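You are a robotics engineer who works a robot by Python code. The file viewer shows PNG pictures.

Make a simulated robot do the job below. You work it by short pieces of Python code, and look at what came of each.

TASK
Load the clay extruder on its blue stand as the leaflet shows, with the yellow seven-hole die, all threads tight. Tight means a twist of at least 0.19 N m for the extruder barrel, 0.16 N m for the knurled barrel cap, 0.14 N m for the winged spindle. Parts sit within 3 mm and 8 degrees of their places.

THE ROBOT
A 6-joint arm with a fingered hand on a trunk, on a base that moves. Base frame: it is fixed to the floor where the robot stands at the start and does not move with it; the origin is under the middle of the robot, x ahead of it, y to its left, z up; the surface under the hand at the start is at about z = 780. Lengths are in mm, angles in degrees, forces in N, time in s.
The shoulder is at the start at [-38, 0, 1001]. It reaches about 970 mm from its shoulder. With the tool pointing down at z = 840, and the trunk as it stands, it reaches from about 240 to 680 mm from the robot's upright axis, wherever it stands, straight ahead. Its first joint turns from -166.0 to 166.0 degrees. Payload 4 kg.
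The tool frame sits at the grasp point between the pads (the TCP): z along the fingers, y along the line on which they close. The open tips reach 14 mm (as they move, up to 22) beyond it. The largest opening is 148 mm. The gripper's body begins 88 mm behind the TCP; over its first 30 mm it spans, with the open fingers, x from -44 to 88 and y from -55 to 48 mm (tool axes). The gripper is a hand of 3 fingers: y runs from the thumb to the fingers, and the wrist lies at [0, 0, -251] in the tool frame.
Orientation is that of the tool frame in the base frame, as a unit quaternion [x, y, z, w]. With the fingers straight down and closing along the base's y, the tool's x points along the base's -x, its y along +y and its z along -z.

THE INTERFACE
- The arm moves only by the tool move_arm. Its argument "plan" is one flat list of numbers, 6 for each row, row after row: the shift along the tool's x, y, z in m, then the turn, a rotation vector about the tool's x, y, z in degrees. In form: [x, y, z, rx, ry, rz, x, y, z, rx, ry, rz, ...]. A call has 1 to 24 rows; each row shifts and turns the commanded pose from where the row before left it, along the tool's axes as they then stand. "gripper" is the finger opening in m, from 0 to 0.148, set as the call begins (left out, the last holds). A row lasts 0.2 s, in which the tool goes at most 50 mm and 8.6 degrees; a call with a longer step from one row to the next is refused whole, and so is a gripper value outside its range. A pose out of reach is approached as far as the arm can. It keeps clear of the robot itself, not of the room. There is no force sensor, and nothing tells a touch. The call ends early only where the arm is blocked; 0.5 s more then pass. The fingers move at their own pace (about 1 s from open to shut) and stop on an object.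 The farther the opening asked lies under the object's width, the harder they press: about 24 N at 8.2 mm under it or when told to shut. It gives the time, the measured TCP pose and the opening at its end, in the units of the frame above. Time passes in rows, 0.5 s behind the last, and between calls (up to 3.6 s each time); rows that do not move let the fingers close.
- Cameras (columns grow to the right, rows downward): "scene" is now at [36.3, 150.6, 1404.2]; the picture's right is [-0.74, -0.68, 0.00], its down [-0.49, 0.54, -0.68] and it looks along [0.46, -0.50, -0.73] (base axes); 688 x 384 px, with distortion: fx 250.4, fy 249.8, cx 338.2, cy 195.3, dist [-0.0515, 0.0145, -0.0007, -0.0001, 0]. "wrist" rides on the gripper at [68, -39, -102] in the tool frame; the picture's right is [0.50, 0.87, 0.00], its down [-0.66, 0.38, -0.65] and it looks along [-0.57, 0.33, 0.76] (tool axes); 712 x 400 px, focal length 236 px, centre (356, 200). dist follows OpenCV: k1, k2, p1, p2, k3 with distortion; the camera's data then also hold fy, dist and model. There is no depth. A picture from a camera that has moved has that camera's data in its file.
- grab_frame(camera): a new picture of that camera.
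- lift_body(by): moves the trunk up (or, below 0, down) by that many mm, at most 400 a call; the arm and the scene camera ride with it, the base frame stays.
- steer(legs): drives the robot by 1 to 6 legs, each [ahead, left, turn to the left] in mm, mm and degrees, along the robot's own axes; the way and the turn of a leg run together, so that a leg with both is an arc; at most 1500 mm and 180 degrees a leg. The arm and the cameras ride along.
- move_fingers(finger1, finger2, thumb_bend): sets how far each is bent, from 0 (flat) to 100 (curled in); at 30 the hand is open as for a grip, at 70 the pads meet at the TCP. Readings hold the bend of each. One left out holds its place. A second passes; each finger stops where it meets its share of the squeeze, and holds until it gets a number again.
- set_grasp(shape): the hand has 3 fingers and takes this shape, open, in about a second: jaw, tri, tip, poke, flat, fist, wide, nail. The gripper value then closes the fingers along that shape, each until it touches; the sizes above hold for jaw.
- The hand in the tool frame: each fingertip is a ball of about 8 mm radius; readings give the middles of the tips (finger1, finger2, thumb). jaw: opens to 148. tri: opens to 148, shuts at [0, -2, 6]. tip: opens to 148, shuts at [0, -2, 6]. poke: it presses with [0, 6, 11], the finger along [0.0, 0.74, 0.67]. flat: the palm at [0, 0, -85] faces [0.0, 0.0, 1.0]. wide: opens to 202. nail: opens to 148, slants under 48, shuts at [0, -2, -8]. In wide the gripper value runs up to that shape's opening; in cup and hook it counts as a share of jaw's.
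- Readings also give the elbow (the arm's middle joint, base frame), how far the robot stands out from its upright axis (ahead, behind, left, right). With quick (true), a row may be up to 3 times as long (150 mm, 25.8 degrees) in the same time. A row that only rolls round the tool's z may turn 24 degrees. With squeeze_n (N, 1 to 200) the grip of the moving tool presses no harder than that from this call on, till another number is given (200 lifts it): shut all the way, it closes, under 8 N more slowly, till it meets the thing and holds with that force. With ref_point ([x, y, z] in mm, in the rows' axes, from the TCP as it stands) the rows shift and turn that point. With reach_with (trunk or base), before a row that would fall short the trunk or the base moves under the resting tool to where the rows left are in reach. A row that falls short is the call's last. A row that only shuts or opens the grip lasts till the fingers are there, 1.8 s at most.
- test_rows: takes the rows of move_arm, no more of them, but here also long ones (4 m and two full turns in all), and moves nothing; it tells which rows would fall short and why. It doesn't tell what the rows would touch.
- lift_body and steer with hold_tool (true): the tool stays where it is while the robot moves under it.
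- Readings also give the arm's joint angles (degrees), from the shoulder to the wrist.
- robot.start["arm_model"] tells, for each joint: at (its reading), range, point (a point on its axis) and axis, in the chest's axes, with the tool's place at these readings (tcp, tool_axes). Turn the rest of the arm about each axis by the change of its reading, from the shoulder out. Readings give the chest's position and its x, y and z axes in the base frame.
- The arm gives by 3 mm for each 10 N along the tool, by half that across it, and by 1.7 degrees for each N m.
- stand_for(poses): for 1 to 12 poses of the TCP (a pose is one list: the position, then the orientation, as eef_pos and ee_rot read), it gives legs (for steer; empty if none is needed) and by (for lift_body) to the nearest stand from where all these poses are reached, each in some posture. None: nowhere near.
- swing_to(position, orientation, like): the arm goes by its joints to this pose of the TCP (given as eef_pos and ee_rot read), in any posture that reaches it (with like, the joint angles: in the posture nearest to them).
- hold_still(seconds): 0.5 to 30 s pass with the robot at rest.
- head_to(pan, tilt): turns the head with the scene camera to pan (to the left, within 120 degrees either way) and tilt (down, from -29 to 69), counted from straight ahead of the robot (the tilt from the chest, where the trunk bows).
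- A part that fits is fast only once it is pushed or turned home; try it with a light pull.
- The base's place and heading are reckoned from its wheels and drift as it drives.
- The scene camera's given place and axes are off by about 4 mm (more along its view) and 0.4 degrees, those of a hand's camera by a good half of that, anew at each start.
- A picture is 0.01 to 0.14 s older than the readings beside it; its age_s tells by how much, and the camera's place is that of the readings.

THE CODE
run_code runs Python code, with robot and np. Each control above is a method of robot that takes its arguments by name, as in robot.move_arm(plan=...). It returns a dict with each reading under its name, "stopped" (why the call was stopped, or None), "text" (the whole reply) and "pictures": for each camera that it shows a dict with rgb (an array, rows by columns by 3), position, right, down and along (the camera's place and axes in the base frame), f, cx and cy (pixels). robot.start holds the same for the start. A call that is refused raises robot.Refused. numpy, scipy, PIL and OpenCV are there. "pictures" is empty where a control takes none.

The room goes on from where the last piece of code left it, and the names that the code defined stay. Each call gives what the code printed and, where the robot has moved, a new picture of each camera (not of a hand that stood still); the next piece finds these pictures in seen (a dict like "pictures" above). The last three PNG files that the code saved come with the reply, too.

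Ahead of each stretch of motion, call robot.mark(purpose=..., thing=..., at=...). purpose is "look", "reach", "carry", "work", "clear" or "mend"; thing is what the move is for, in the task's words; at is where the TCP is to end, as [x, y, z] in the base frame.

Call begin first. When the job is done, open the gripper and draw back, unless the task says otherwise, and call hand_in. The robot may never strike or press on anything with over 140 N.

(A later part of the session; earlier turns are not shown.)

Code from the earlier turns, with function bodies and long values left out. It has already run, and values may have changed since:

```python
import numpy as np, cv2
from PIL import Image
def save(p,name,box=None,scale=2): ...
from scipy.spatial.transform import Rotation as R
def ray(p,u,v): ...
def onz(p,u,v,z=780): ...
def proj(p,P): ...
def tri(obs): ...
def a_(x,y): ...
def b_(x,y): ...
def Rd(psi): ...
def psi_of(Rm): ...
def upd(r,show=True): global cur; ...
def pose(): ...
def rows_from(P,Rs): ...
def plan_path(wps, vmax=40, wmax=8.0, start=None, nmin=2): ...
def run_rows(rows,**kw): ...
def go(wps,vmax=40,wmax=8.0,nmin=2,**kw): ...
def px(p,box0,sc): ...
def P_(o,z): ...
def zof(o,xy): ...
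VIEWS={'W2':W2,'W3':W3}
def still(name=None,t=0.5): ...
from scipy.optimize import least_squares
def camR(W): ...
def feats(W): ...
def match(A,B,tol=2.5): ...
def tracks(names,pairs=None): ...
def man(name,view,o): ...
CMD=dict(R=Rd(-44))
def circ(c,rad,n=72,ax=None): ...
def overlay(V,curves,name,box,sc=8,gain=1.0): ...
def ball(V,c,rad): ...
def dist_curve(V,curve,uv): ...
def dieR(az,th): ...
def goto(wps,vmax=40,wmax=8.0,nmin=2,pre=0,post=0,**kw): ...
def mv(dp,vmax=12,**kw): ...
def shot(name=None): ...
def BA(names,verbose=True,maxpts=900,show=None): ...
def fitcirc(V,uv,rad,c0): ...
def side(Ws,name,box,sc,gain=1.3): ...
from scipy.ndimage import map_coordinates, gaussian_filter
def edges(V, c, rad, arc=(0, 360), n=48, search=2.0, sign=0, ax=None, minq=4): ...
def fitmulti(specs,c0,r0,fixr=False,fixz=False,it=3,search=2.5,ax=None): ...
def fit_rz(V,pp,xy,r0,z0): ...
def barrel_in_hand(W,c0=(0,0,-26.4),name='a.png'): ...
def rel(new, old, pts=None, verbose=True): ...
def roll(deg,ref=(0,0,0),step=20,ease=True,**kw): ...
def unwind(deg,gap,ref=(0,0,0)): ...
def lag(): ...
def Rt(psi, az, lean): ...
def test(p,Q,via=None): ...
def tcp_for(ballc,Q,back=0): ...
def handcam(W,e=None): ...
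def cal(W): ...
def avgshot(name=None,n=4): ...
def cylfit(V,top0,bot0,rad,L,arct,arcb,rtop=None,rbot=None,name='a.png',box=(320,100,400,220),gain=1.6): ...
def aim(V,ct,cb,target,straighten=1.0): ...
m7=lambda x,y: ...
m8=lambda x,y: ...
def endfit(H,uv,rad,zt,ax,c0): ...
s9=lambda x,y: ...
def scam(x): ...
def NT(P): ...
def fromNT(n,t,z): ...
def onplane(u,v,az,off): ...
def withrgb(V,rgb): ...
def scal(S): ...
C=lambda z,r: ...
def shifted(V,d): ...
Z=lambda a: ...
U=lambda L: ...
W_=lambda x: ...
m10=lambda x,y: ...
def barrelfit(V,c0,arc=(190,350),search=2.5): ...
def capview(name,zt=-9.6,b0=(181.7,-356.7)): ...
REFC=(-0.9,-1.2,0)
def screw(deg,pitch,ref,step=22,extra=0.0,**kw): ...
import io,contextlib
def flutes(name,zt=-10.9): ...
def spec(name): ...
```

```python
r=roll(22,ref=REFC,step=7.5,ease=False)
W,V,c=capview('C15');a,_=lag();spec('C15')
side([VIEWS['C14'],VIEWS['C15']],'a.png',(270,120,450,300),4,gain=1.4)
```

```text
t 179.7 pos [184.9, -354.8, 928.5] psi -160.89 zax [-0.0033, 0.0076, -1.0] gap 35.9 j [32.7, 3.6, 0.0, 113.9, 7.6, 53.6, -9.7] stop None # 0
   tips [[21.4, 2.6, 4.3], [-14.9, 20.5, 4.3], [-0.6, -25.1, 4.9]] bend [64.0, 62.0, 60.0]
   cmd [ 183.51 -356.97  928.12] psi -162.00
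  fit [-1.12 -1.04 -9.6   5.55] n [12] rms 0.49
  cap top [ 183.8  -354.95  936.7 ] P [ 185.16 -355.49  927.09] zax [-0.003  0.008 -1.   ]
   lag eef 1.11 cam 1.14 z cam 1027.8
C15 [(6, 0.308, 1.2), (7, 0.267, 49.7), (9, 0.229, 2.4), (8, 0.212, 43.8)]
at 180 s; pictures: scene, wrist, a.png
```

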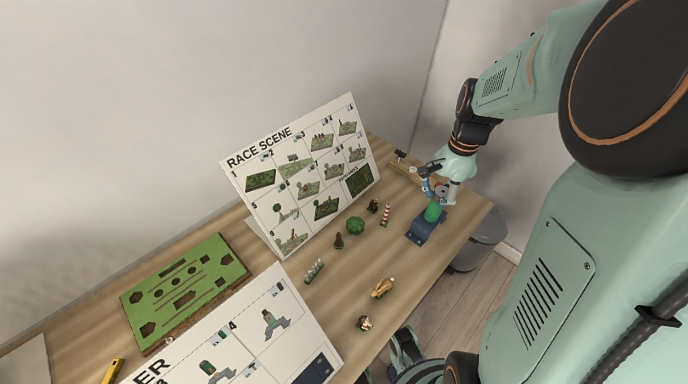

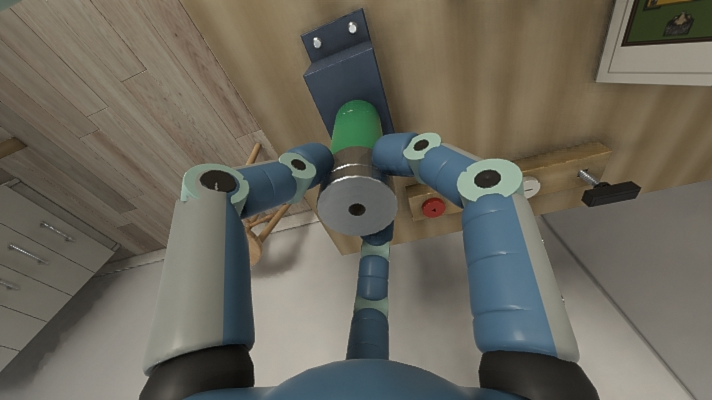

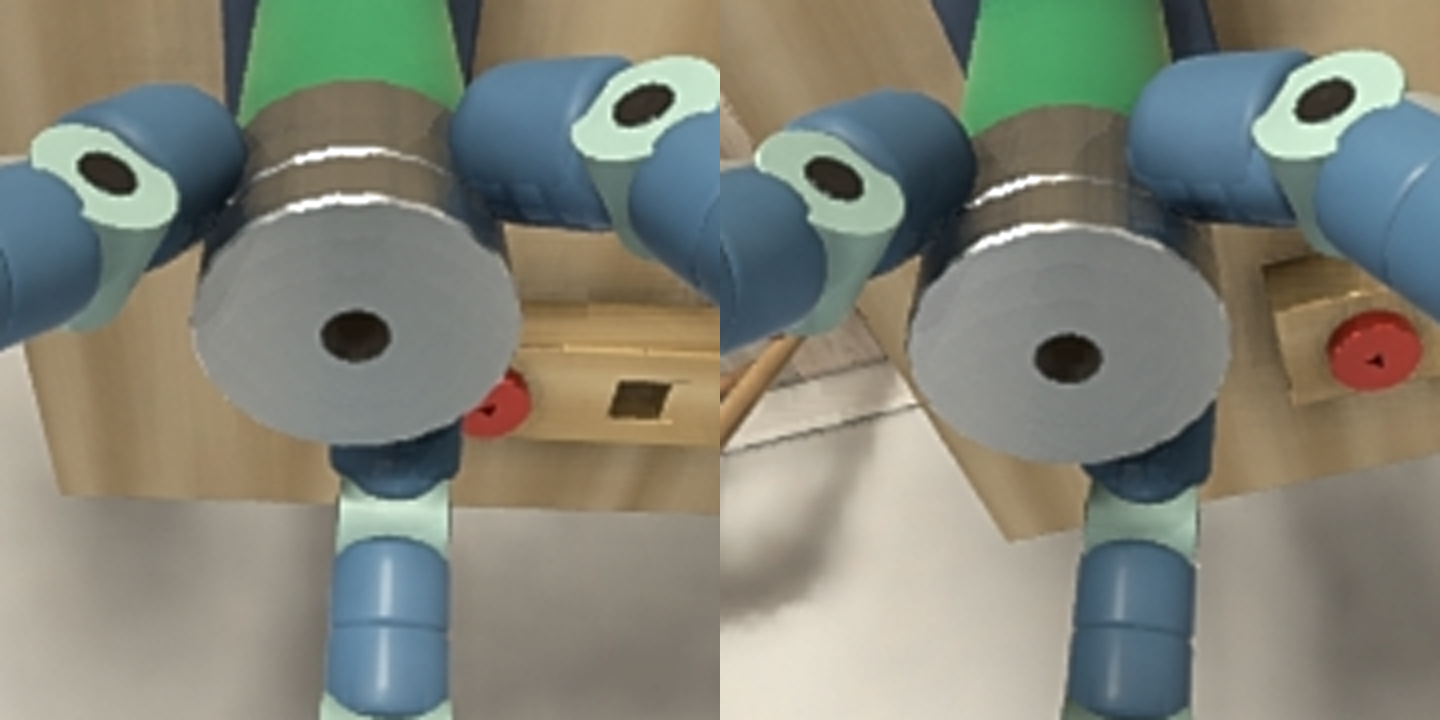

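```python
SP=np.array([326.3,-571.5,835.])
def crop(V,P,hw=40,hh=36,sc=9,gain=1.6,gam=0.75):
    q=proj(V,P)[0];x0,y0=int(q[0]-hw),int(q[1]-hh)
    im=np.zeros((2*hh,2*hw,3));src=V['rgb'][max(y0,0):y0+2*hh,max(x0,0):x0+2*hw];im[max(-y0,0):max(-y0,0)+src.shape[0],max(-x0,0):max(-x0,0)+src.shape[1]]=src
    im=np.clip((im/255)**gam*255*gain,0,255).astype(np.uint8)
    return cv2.resize(im,None,fx=sc,fy=sc,interpolation=cv2.INTER_CUBIC),(x0,y0)
ims=[];org={}
for k in ['C15','C7','C4b','C0']:
    im,o=crop(cal(VIEWS[k]),SP,gain=1.3);ims.append(im);org[k]=o
Image.fromarray(np.vstack([np.hstack(ims[:2]),np.hstack(ims[2:])])).save('a.png');print(org)
ims=[]
for k in ['W38','W39','W41','W3']:
    im,o=crop(cal(VIEWS[k]),SP,hw=60,hh=54,sc=6,gain=1.3);ims.append(im);org[k]=o
Image.fromarray(np.vstack([np.hstack(ims[:2]),np.hstack(ims[2:])])).save('b.png');print(org)
```

```text
{'C15': (563, 153), 'C7': (69, 140), 'C4b': (91, 127), 'C0': (227, 228)}
{'C15': (563, 153), 'C7': (69, 140), 'C4b': (91, 127), 'C0': (227, 228), 'W38': (268, 0), 'W39': (255, 18), 'W41': (269, -13), 'W3': (283, 191)}
at 180 s; pictures: a.png, b.png
```

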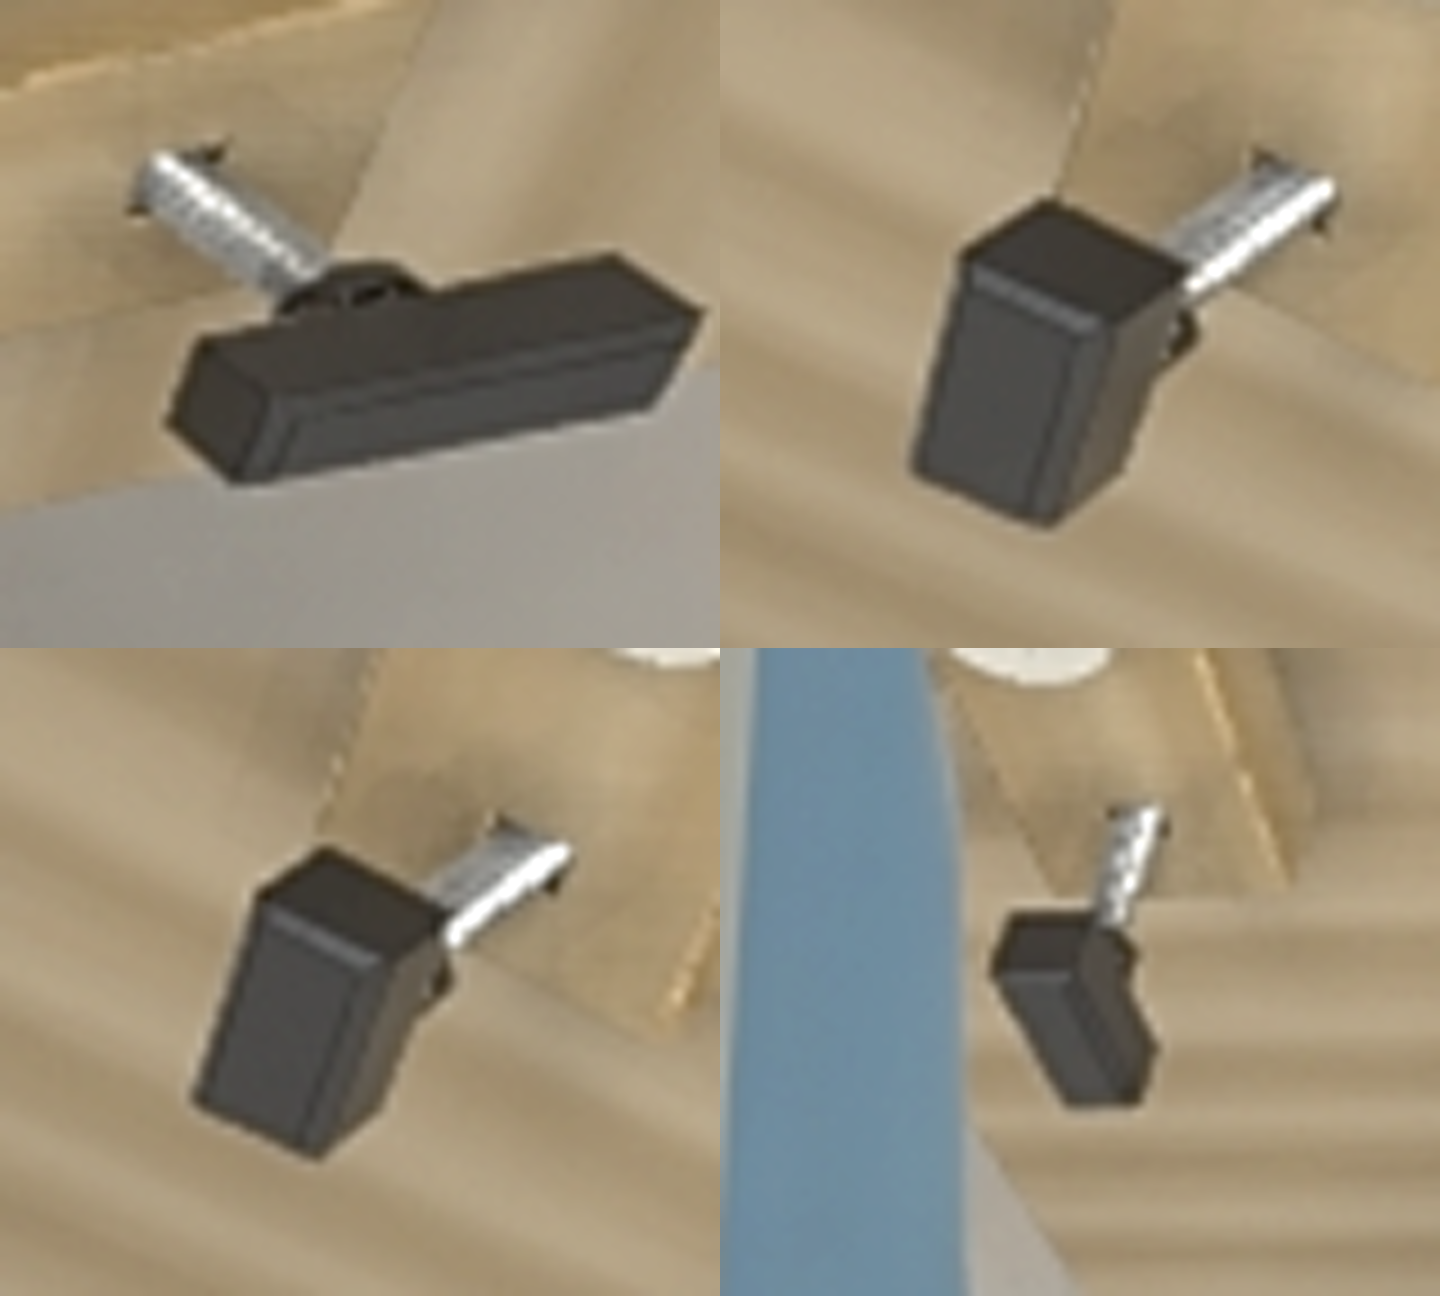

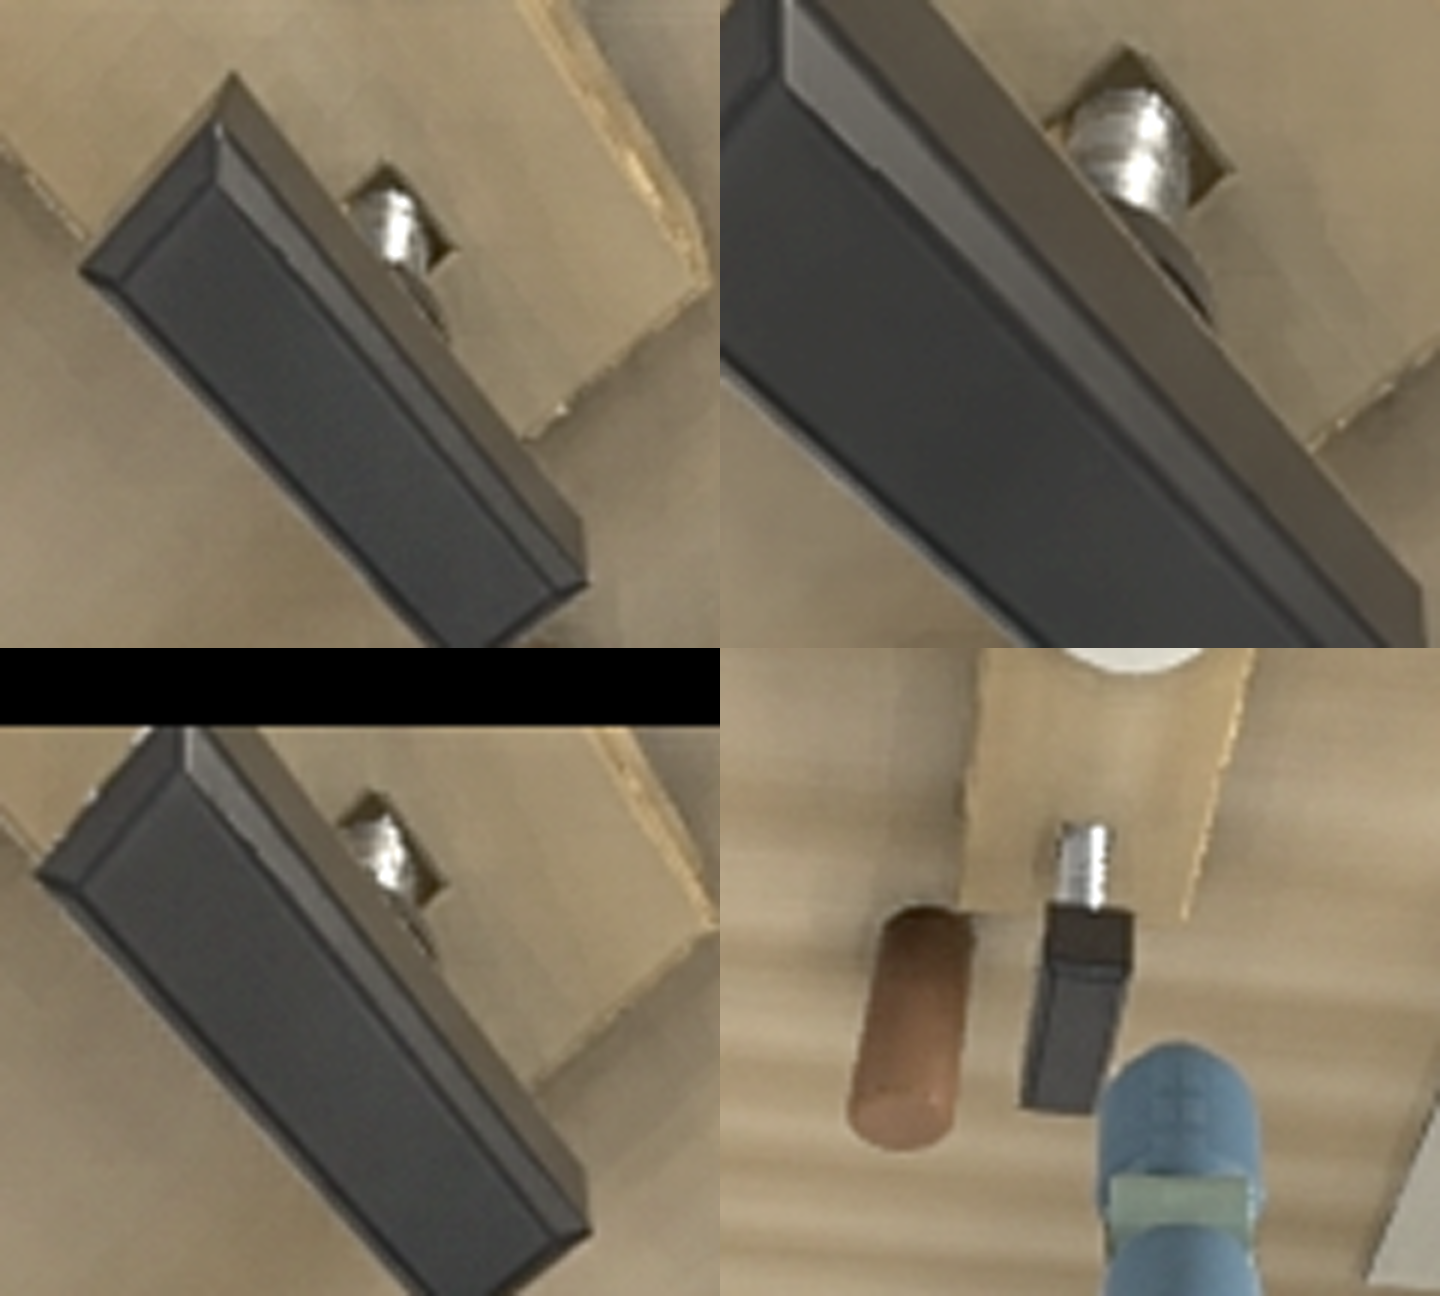

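```python
def wingpt(x,su,sv,lv):
    c=x[:3];Qw=R.from_euler('z',x[3],degrees=True)*R.from_rotvec([x[4],x[5],0],degrees=True);L,B,h1,ch,dh=x[6:11]
    p=[su*L/2,sv*B/2,0] if lv==0 else [su*L/2,sv*B/2,h1] if lv==1 else [su*(L/2-ch),sv*(B/2-ch),h1+dh]
    return c+Qw.apply(p)
OB={'C15':(9,[(-1,1,0,202,338),(1,1,0,617,254),(1,1,1,703,313),(-1,1,1,275,397),(-1,-1,0,165,424),(-1,-1,1,235,486),(1,-1,2,652,409)]),
    'C7':(9,[(-1,-1,0,326,198),(-1,1,0,470,272),(-1,-1,1,240,257),(-1,1,1,390,322),(1,1,0,402,472),(1,1,1,330,529),(1,-1,2,190,470)]),
    'W38':(6,[(-1,1,0,233,71),(-1,1,1,218,125),(-1,1,2,216,182),(-1,-1,1,80,271),(-1,-1,2,118,287),(1,1,0,584,520),(1,1,1,590,584),(1,1,2,556,596)])}
VV={k:cal(VIEWS[k]) for k in OB}
def res(x):
    out=[]
    for i,(k,(sc,ob)) in enumerate(OB.items()):
        d=x[11+3*i:14+3*i]
        for su,sv,lv,a,b in ob:
            _,u,v=px(VV[k],org[k],sc)(a,b);out+=list(proj(VV[k],wingpt(x,su,sv,lv)+d)[0]-[u,v])
        out+=list(d*0.3)
    return np.array(out)
o=least_squares(res,np.r_[326.3,-571.5,835,-23,0,0,39,13.5,10,2,2,np.zeros(9)]);xw=o.x
print(xw.round(2),'rms',np.sqrt(np.mean(o.fun**2)))
J=o.jac;print(np.sqrt(np.diag(np.linalg.inv(J.T@J))).round(2)*0.3)
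# hole in the rack
print(tri([px(VV['C15'],org['C15'],9)(228,143),px(VV['C7'],org['C7'],9)(1322-720,232),px(VV['W38'],org['W38'],6)(458,246)]))
print(tri([px(VV['C15'],org['C15'],9)(128,212),px(VV['C7'],org['C7'],9)(1256-720,150)]))
print(onz(*px(VV['W38'],org['W38'],6)(384,162),804.5),onz(*px(VV['W38'],org['W38'],6)(458,246),804.5),onz(*px(VV['W38'],org['W38'],6)(344,208),804.5))
```

```text
[ 328.25 -574.67  833.64  -23.38    1.11    0.83   39.72   13.57   10.68
    1.88    2.06   -0.19   -0.25    0.3     0.52    0.92   -0.03   -0.33
   -0.67   -0.27] rms 0.24329368306882457
[0.759 0.984 1.023 0.174 0.444 0.351 0.321 0.129 0.174 0.06  0.168 0.633
 0.885 0.69  0.822 0.723 0.729 0.723 0.798 0.705]
(array([ 333.961, -571.913,  801.614]), [array([ 0.1, -0.4]), array([-1.1, -0.2]), array([ 0.4, -1. ])])
(array([ 321.958, -574.88 ,  802.745]), [array([-0.1, -0. ]), array([-0.1,  0. ])])
[ 325.057 -568.907  804.5  ] [ 333.663 -571.651  804.5  ] [ 323.249 -573.781  804.5  ]
at 180 s; pictures: none, as the robot has not moved
```

```python
Qs=Rd(-23.4)
WC=np.array([328.3,-574.7,838.6])
def tcp_wing(wc,Q,yb=-5.2): return np.array(wc)-Q.apply([0,yb,5.7])
tp=tcp_wing(WC,Qs);print(tp)
test(tp,Qs,via=[([183,-357,965],Rd(-150)),([260,-470,960],Rd(-80)),(tp+[0,0,40],Qs)])
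```

```text
[ 330.365 -569.928  844.3  ]
every row is in reach
fingertips at the last pose, as now bent (base frame): [[311.0, -558.0, 839.0], [351.0, -555.0, 840.0], [319.0, -592.0, 839.0]]
at 180 s; pictures: scene, wrist
```

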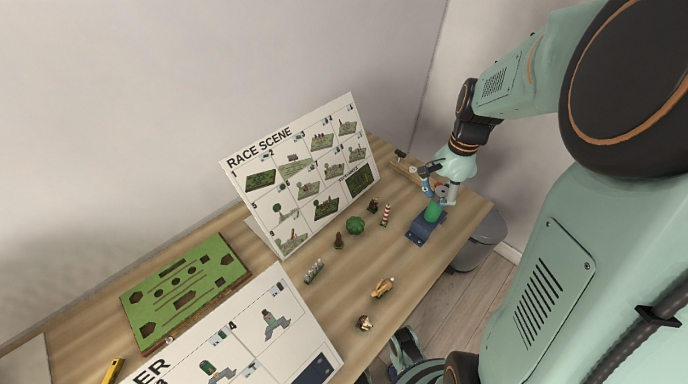

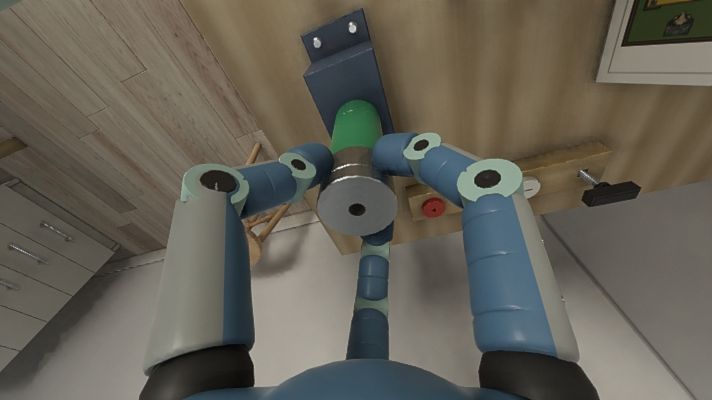

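```python
robot.mark(purpose='clear',thing='knurled barrel cap',at=[183,-357,960])
r=run_rows([[0]*6],gripper=0.052)
W,V,c=capview('C16');a,_=lag();spec('C16')
CMD['P']=V['P'].copy()
robot.mark(purpose='reach',thing='winged spindle',at=[float(v) for v in tp])
r=goto([(CMD['P']+[0,0,30],Rd(-154)),([228,-425,968],Rd(-112)),([300,-528,935],Rd(-56)),(tp+[-3,4,50],Rd(-30)),(tp+[0,0,26],Qs)],vmax=40,wmax=8.2)
W=avgshot('P0');V=cal(W);print(V['P'],V['Q'].apply([0,0,1]))
def wingcurves(x,d=0):
    cs=[]
    for lv in (0,1,2):
        P=[wingpt(x,a,b,lv)+d for a,b in[(-1,-1),(1,-1),(1,1),(-1,1),(-1,-1)]]
        cs.append(np.vstack([np.linspace(P[i],P[i+1],12) for i in range(4)]))
    return cs
overlay(V,wingcurves(xw),'a.png',(295,110,425,240),sc=8,gain=1.8)
```

```text
t 181.0 pos [182.2, -355.8, 928.4] psi -161.81 zax [-0.0013, 0.0079, -1.0] gap 51.9 j [32.9, 3.5, 0.0, 113.8, 7.7, 53.7, -9.0] stop None # 0
   tips [[30.6, 16.4, 5.5], [-29.2, 18.3, 5.5], [0.3, -34.7, 5.0]] bend [56.0, 56.0, 56.0]
  fit [-1.35 -0.01 -9.6   4.23] n [48] rms 0.10
  cap top [ 180.62 -357.26  938.35] P [ 181.89 -356.78  928.75] zax [-0.002  0.007 -1.   ]
   lag eef 0.19 cam 0.17 z cam 1031.2
C16 [(7, 0.103, 30.4), (24, 0.091, 3.0), (10, 0.069, 25.3), (26, 0.065, 3.9)]
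t 185.2 pos [331.5, -570.3, 869.5] psi -23.65 zax [-0.0031, 0.0047, -1.0] gap 51.4 j [23.9, 45.3, 0.0, 50.7, 4.7, 74.0, -135.1] stop None # 0
   tips [[30.6, 16.4, 5.5], [-29.1, 17.3, 5.9], [0.3, -34.7, 5.0]] bend [56.0, 56.0, 56.0]
   cmd [ 330.37 -569.93  870.3 ]
[ 331.041 -570.087  868.605] [-0.003  0.005 -1.   ]
at 185 s; pictures: scene, wrist, a.png
```

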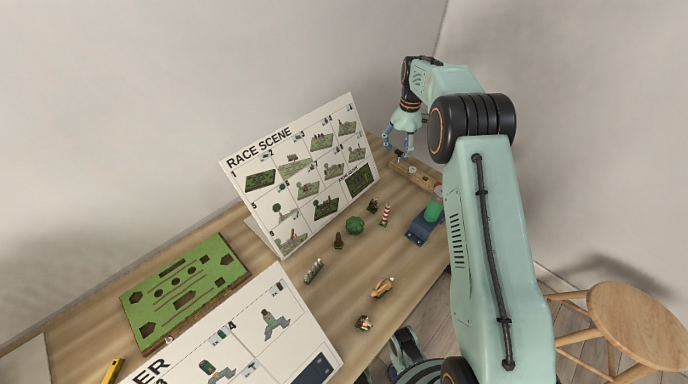

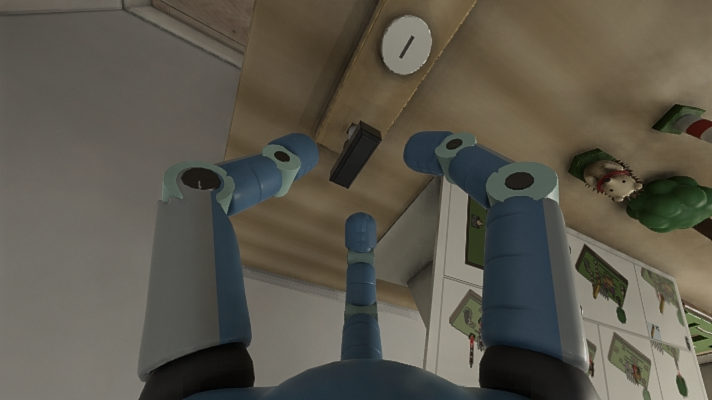

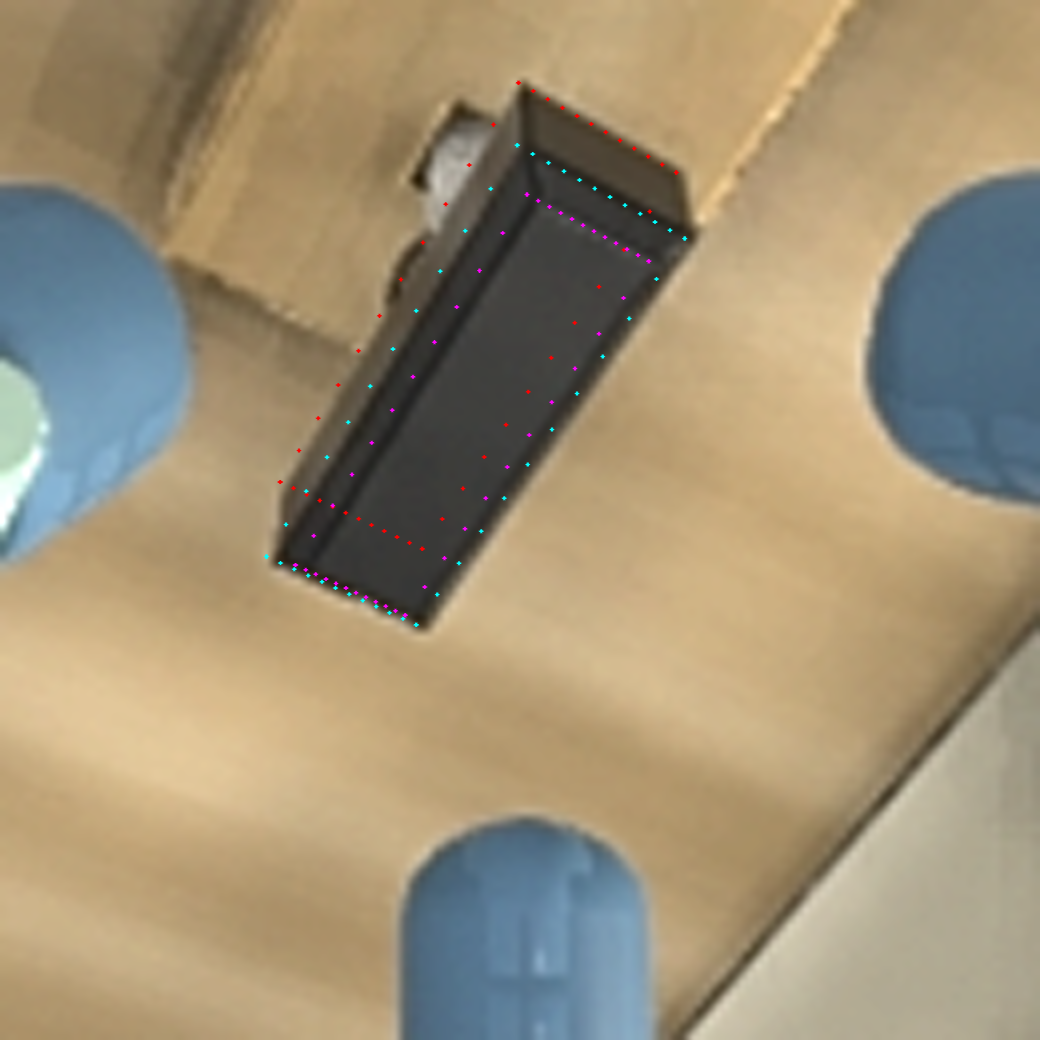

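```python
org['P0']=(295,110);VV['P0']=V
OB['P0']=(8,[(-1,-1,0,524,80),(-1,1,0,683,172),(-1,1,1,699,236),(-1,-1,1,526,146),(-1,-1,2,536,192),(1,-1,0,284,484),(1,-1,1,271,563),(1,1,1,425,632)])
o=least_squares(res,np.r_[xw,0,0,0]);xw2=o.x;print(xw2.round(2),'rms',np.sqrt(np.mean(o.fun**2)))
wc=wingpt(xw2,0,0,0)+xw2[-3:];print('wing bottom centre in this view',wc)
CMD['P']=V['P'].copy()
tp=tcp_wing(wc+[0,0,5.0],Qs);print(tp)
r=goto([(tp,Qs)],vmax=12)
W=avgshot('P1');V=cal(W);print(V['P'],V['Q'].apply([0,0,1]))
overlay(V,wingcurves(xw2,xw2[-3:]),'a.png',(295,130,425,260),sc=8,gain=1.8)
```

```text
[ 327.86 -574.33  834.37  -23.28    0.74    0.5    39.56   13.58   10.79
    1.89    1.94    0.03   -0.11   -0.11    0.5     0.91   -0.4     0.04
   -0.92   -0.62   -0.57    0.12    1.13] rms 0.2386542962015574
wing bottom centre in this view [ 327.287 -574.213  835.506]
[ 329.353 -569.441  846.206]
t 186.1 pos [328.7, -568.3, 846.3] psi -23.77 zax [-0.0031, 0.0047, -1.0] gap 51.4 j [23.9, 45.9, 0.0, 53.3, 4.8, 70.9, -135.2] stop None # 0
   tips [[30.6, 16.4, 5.5], [-29.1, 17.3, 5.9], [0.3, -34.7, 5.0]] bend [56.0, 56.0, 56.0]
   cmd [ 329.35 -569.44  846.21]
[ 328.315 -568.333  846.364] [-0.003  0.004 -1.   ]
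at 186 s; pictures: scene, wrist, a.png
```

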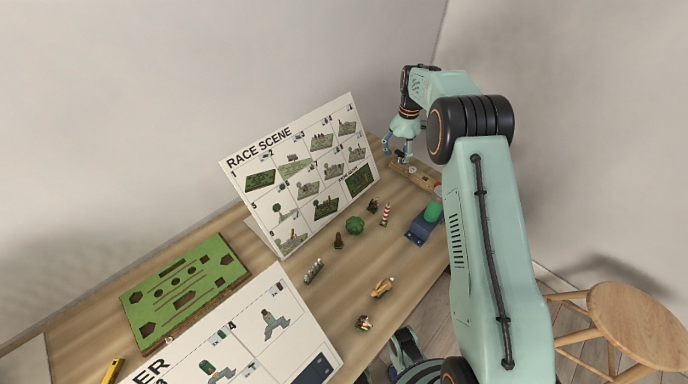

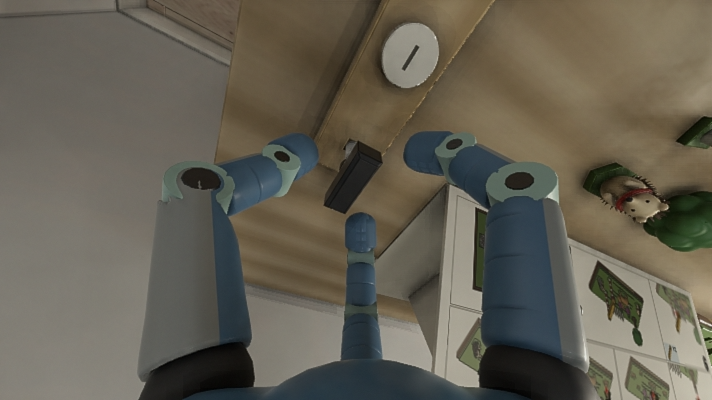

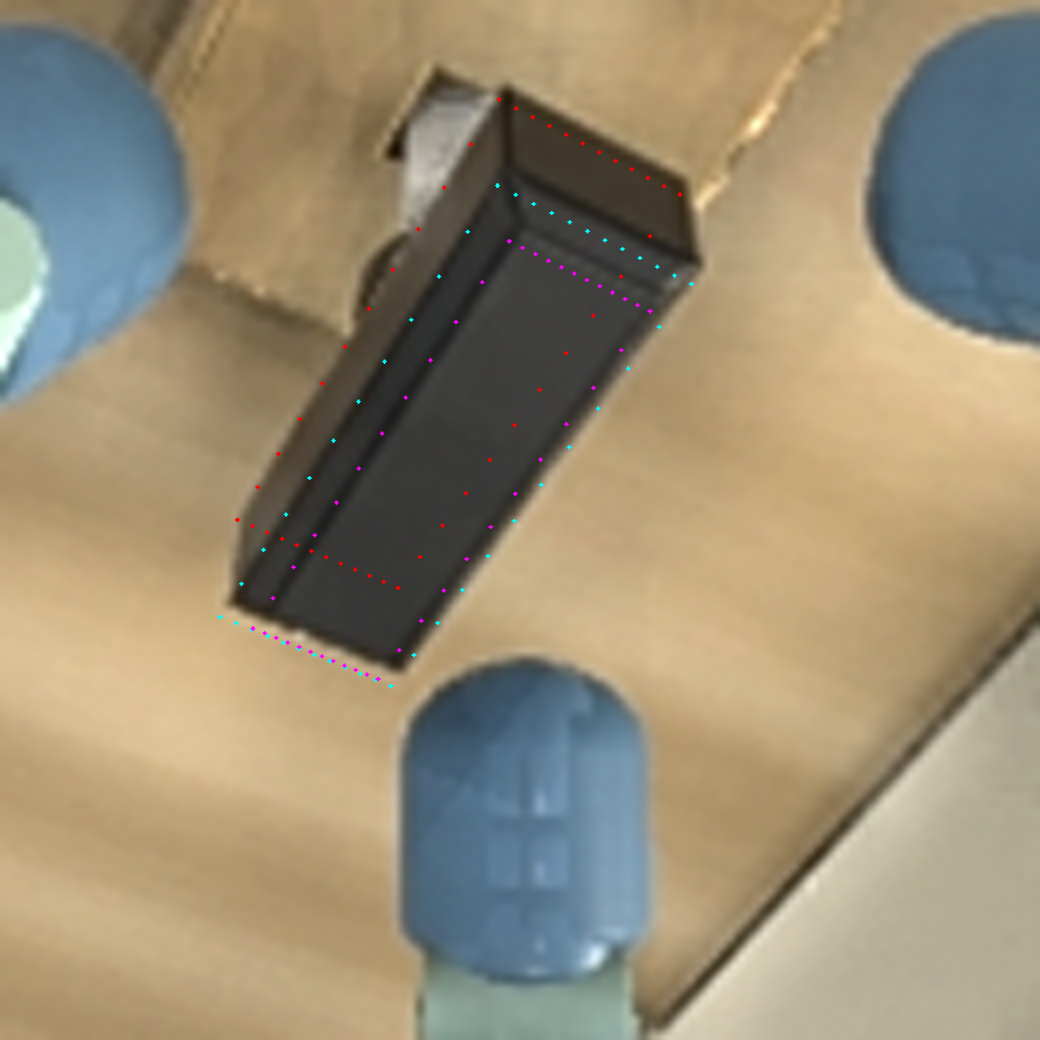

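```python
org['P1']=(295,130);VV['P1']=V
OB['P1']=(8,[(-1,-1,0,506,85),(-1,1,0,686,180),(-1,1,1,703,266),(-1,-1,1,508,168),(-1,-1,2,520,226),(1,-1,0,241,516),(1,-1,1,228,602),(1,1,1,402,673)])
o=least_squares(res,np.r_[xw2,0,0,0]);xw3=o.x;print(xw3.round(2),'rms',np.sqrt(np.mean(o.fun**2)))
wc=wingpt(xw3,0,0,0)+xw3[-3:];print('wing bottom centre in this view',wc,'tool',V['Q'].inv().apply(wc-V['P']))
```

```text
[ 327.45 -574.11  834.82  -23.22    0.49    0.29   39.48   13.59   10.65
    1.92    1.99    0.33   -0.04   -0.24    0.59    0.93   -0.47    0.43
   -1.11   -0.75   -0.25   -0.14    0.94   -1.1     0.36    0.52] rms 0.25447224662468776
wing bottom centre in this view [ 326.355 -573.743  835.338] tool [-0.436 -5.772 11.008]
at 186 s; pictures: none, as the robot has not moved
```

```python
r=run_rows([[0]*6],gripper=0.0,squeeze_n=10)
W=avgshot('P2');V=cal(W);print(V['P'],V['Q'].apply([0,0,1]))
overlay(V,wingcurves(xw3,xw3[-3:]),'a.png',(295,130,425,260),sc=8,gain=1.8)
```

```text
t 187.8 pos [328.8, -568.3, 846.0] psi -23.65 zax [-0.0051, 0.0051, -1.0] gap 16.4 j [23.9, 45.8, 0.0, 53.4, 4.8, 70.8, -135.2] stop None # 0
   tips [[12.8, 7.4, 5.9], [-10.5, 6.9, 7.0], [-0.5, -19.8, 6.2]] bend [66.0, 67.0, 64.0]
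[ 328.364 -568.248  846.028] [-0.004  0.004 -1.   ]
at 188 s; pictures: scene, wrist, a.png
```

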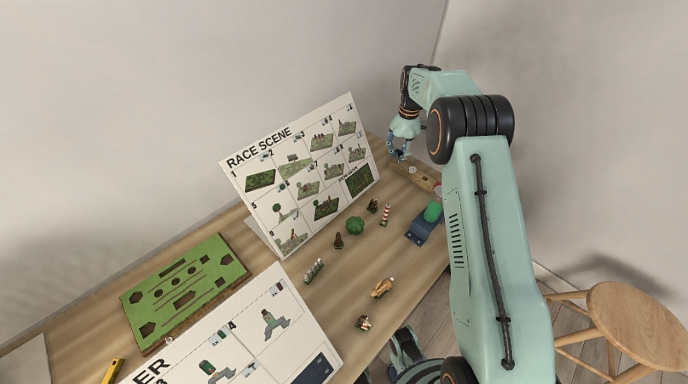

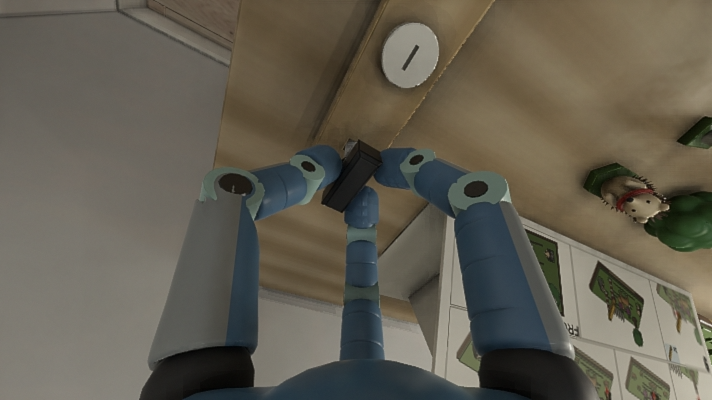

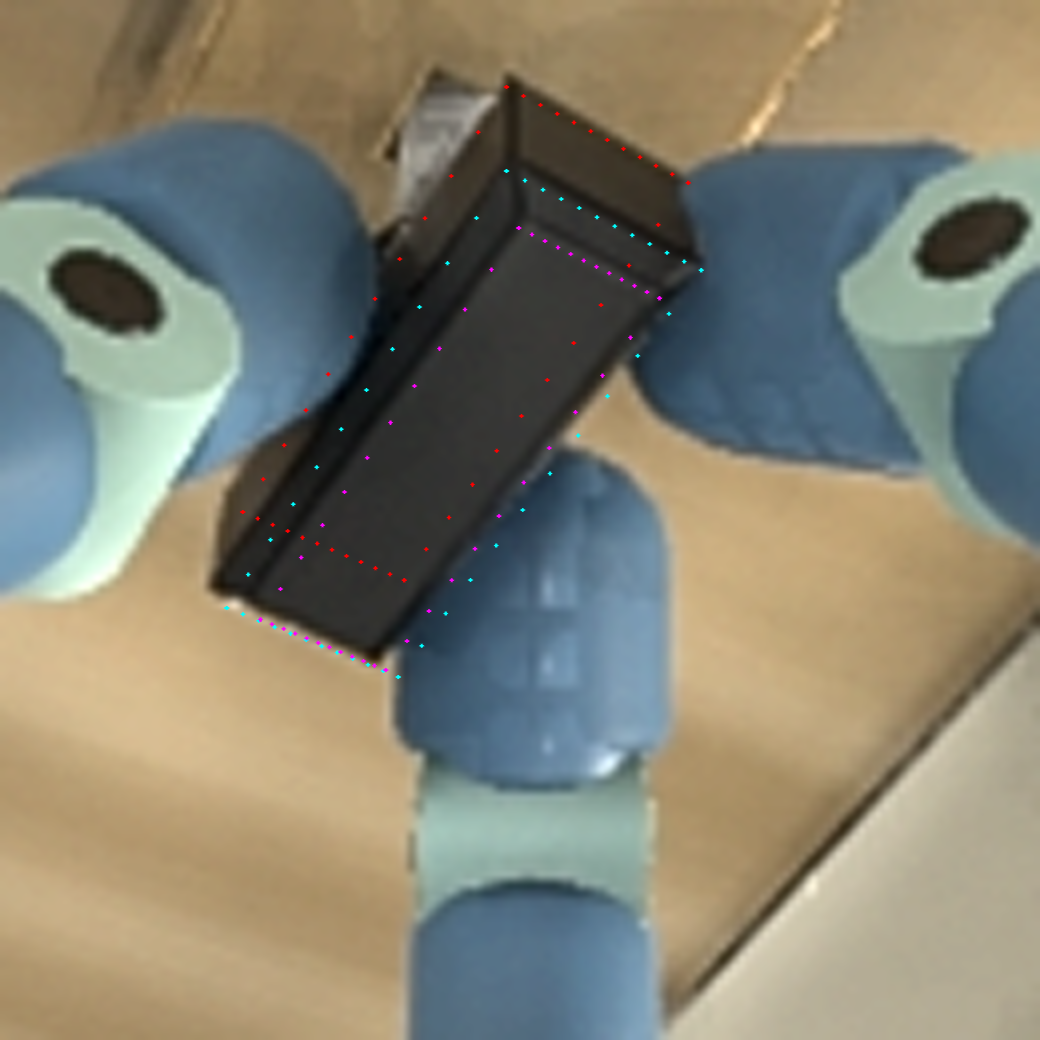

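```python
CMD['P']=V['P'].copy()
robot.mark(purpose='carry',thing='winged spindle',at=[183,-351,990])
r=mv([0,0,40],vmax=13)
W=avgshot('P3');V=cal(W);print(V['P'],V['Q'].apply([0,0,1]))
side([VIEWS['P2'],VIEWS['P3']],'a.png',(310,105,400,225),8,gain=1.8)
```

```text
t 189.0 pos [328.9, -568.7, 886.7] psi -23.65 zax [-0.0035, 0.0028, -1.0] gap 16.2 j [24.2, 44.1, 0.0, 50.1, 4.7, 75.7, -135.0] stop None # 0
   tips [[5.5, 5.8, 3.1], [-5.3, 6.2, 3.8], [0.3, -19.6, 5.4]] bend [71.0, 70.0, 64.0]
   cmd [ 328.36 -568.25  886.03]
[ 329.224 -568.48   886.483] [-0.003  0.003 -1.   ]
at 189 s; pictures: scene, wrist, a.png
```

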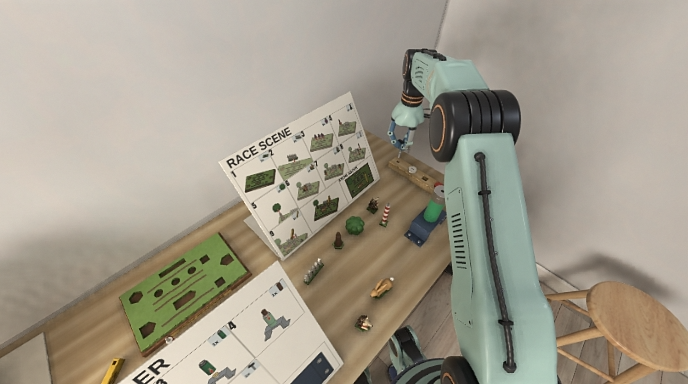

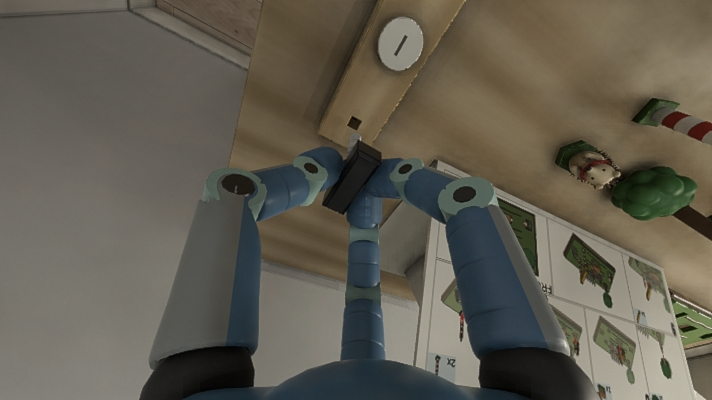

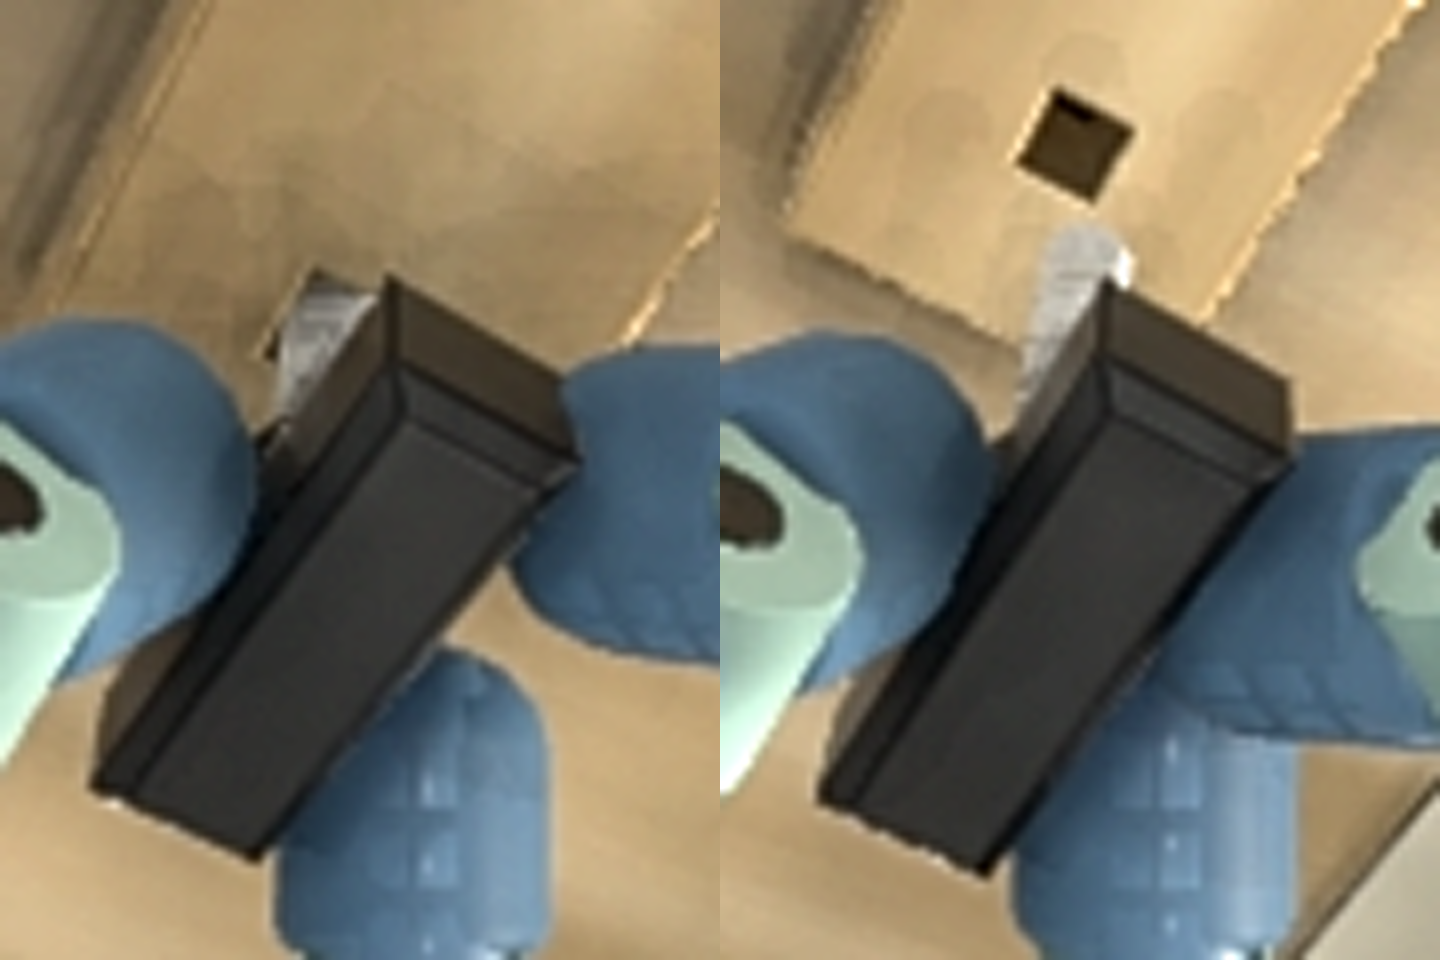

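```python
DIM=np.array([39.5,13.6,10.7,1.9,2.0])
def wQ(y): return R.from_rotvec(y[3:6],degrees=True)*Rd(0).inv()   # wing frame (u,v,w) -> tool frame
def wpt(y,su,sv,lv):
    L,B,h1,ch,dh=DIM
    p=[su*L/2,sv*B/2,0] if lv==0 else [su*L/2,sv*B/2,h1] if lv==1 else [su*(L/2-ch),sv*(B/2-ch),h1+dh]
    return y[:3]+wQ(y).apply(p)
def wax(y,s): return y[:3]+wQ(y).apply([0,0,-s])
def seg_edges(H,A,B,t0=0.12,t1=0.88,n=14,search=2.0,sign=0,inside=None,minq=4):
    P3=A+np.outer(np.linspace(t0,t1,n),B-A);q=proj(H,P3);t=q[-1]-q[0];t/=np.linalg.norm(t);nm=np.array([t[1],-t[0]])
    if inside is not None and (proj(H,inside)[0]-q[0])@nm>0: nm=-nm
    im=H['rgb'].astype(float);ss=np.arange(-search-1,search+1.01,0.1);out=[]
    for p in q:
        pr=np.mean([np.stack([map_coordinates(im[...,k],(p+o*t+ss[:,None]*nm)[:,::-1].T,order=1,mode='nearest') for k in range(3)],1) for o in(-.7,0,.7)],0)
        g=np.gradient(gaussian_filter(pr,(4,0),mode='nearest'),0.1,axis=0)
        m=(np.linalg.norm(g,axis=1) if sign==0 else sign*g.sum(1)/1.73)[10:-10];k=np.argmax(m)
        if 0<k<len(m)-1 and m[k]>minq: out.append(p+ss[10+k]*nm)
    return np.array(out).reshape(-1,2)
def ldist(H,A,B,e):
    a,b=proj(H,[A,B]);t=(b-a)/np.linalg.norm(b-a);return (e-a)@np.array([t[1],-t[0]])
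H=handcam(VIEWS['P3']);f=px(H,(310,105),8)
ob=[(-1,-1,0,388,279),(-1,1,0,571,380),(-1,1,1,578,466),(-1,-1,1,382,358),(-1,-1,2,392,415),(-1,1,2,536,490),(1,-1,0,115,720),(1,-1,1,96,798),(1,1,1,267,879)]
def r1(y): return np.concatenate([proj(H,wpt(y,a,b,l))[0]-f(u,v)[1:] for a,b,l,u,v in ob])
o=least_squares(r1,[0,-6,11,0,0,0]);y=o.x;print(y.round(2),np.sqrt(np.mean(o.fun**2)),np.sqrt(np.diag(np.linalg.inv(o.jac.T@o.jac)))*0.3)
def wcurves(y,Ls=45):
    cs=[]
    for lv in (0,1,2):
        P=[wpt(y,a,b,lv) for a,b in[(-1,-1),(1,-1),(1,1),(-1,1),(-1,-1)]]
        cs.append(np.vstack([np.linspace(P[i],P[i+1],12) for i in range(4)]))
    cs.append(circ(wax(y,Ls),4,24,wQ(y)));cs.append(circ(wax(y,Ls-20),4,24,wQ(y)))
    return cs
overlay(H,wcurves(y),'a.png',(310,115,400,225),sc=10,gain=2.0)
```

```text
[-0.11 -6.19 10.03 -3.   -1.26  0.07] 0.3327851143963258 [0.302 0.17  0.443 0.486 0.382 0.2  ]
at 189 s; pictures: a.png
```

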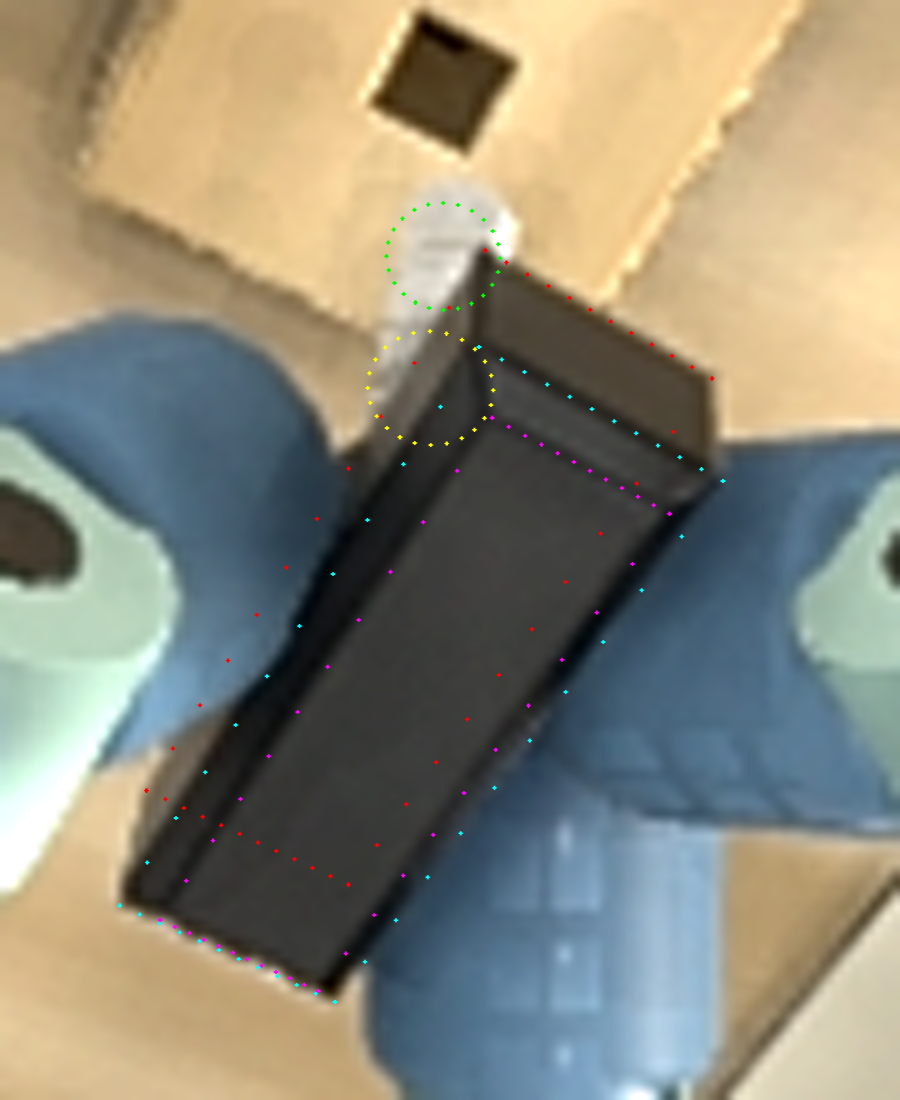

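```python
V=cal(VIEWS['P3'])
side([VIEWS['P3']],'a.png',(340,110,372,160),22,gain=1.6)
g=px(V,(310,115),10)
hc=[onz(*g(*p),805.3) for p in [(421,8),(519,64),(468,157),(368,102)]]
print(np.round(hc,2),[np.linalg.norm(hc[i]-hc[(i+1)%4]).round(2) for i in range(4)],np.mean(hc,0))
```

```text
[[ 321.1  -574.78  805.3 ]
 [ 324.66 -566.75  805.3 ]
 [ 332.67 -569.86  805.3 ]
 [ 328.99 -578.2   805.3 ]] [np.float64(8.78), np.float64(8.59), np.float64(9.12), np.float64(8.59)] [ 326.854 -572.396  805.3  ]
at 189 s; pictures: a.png
```

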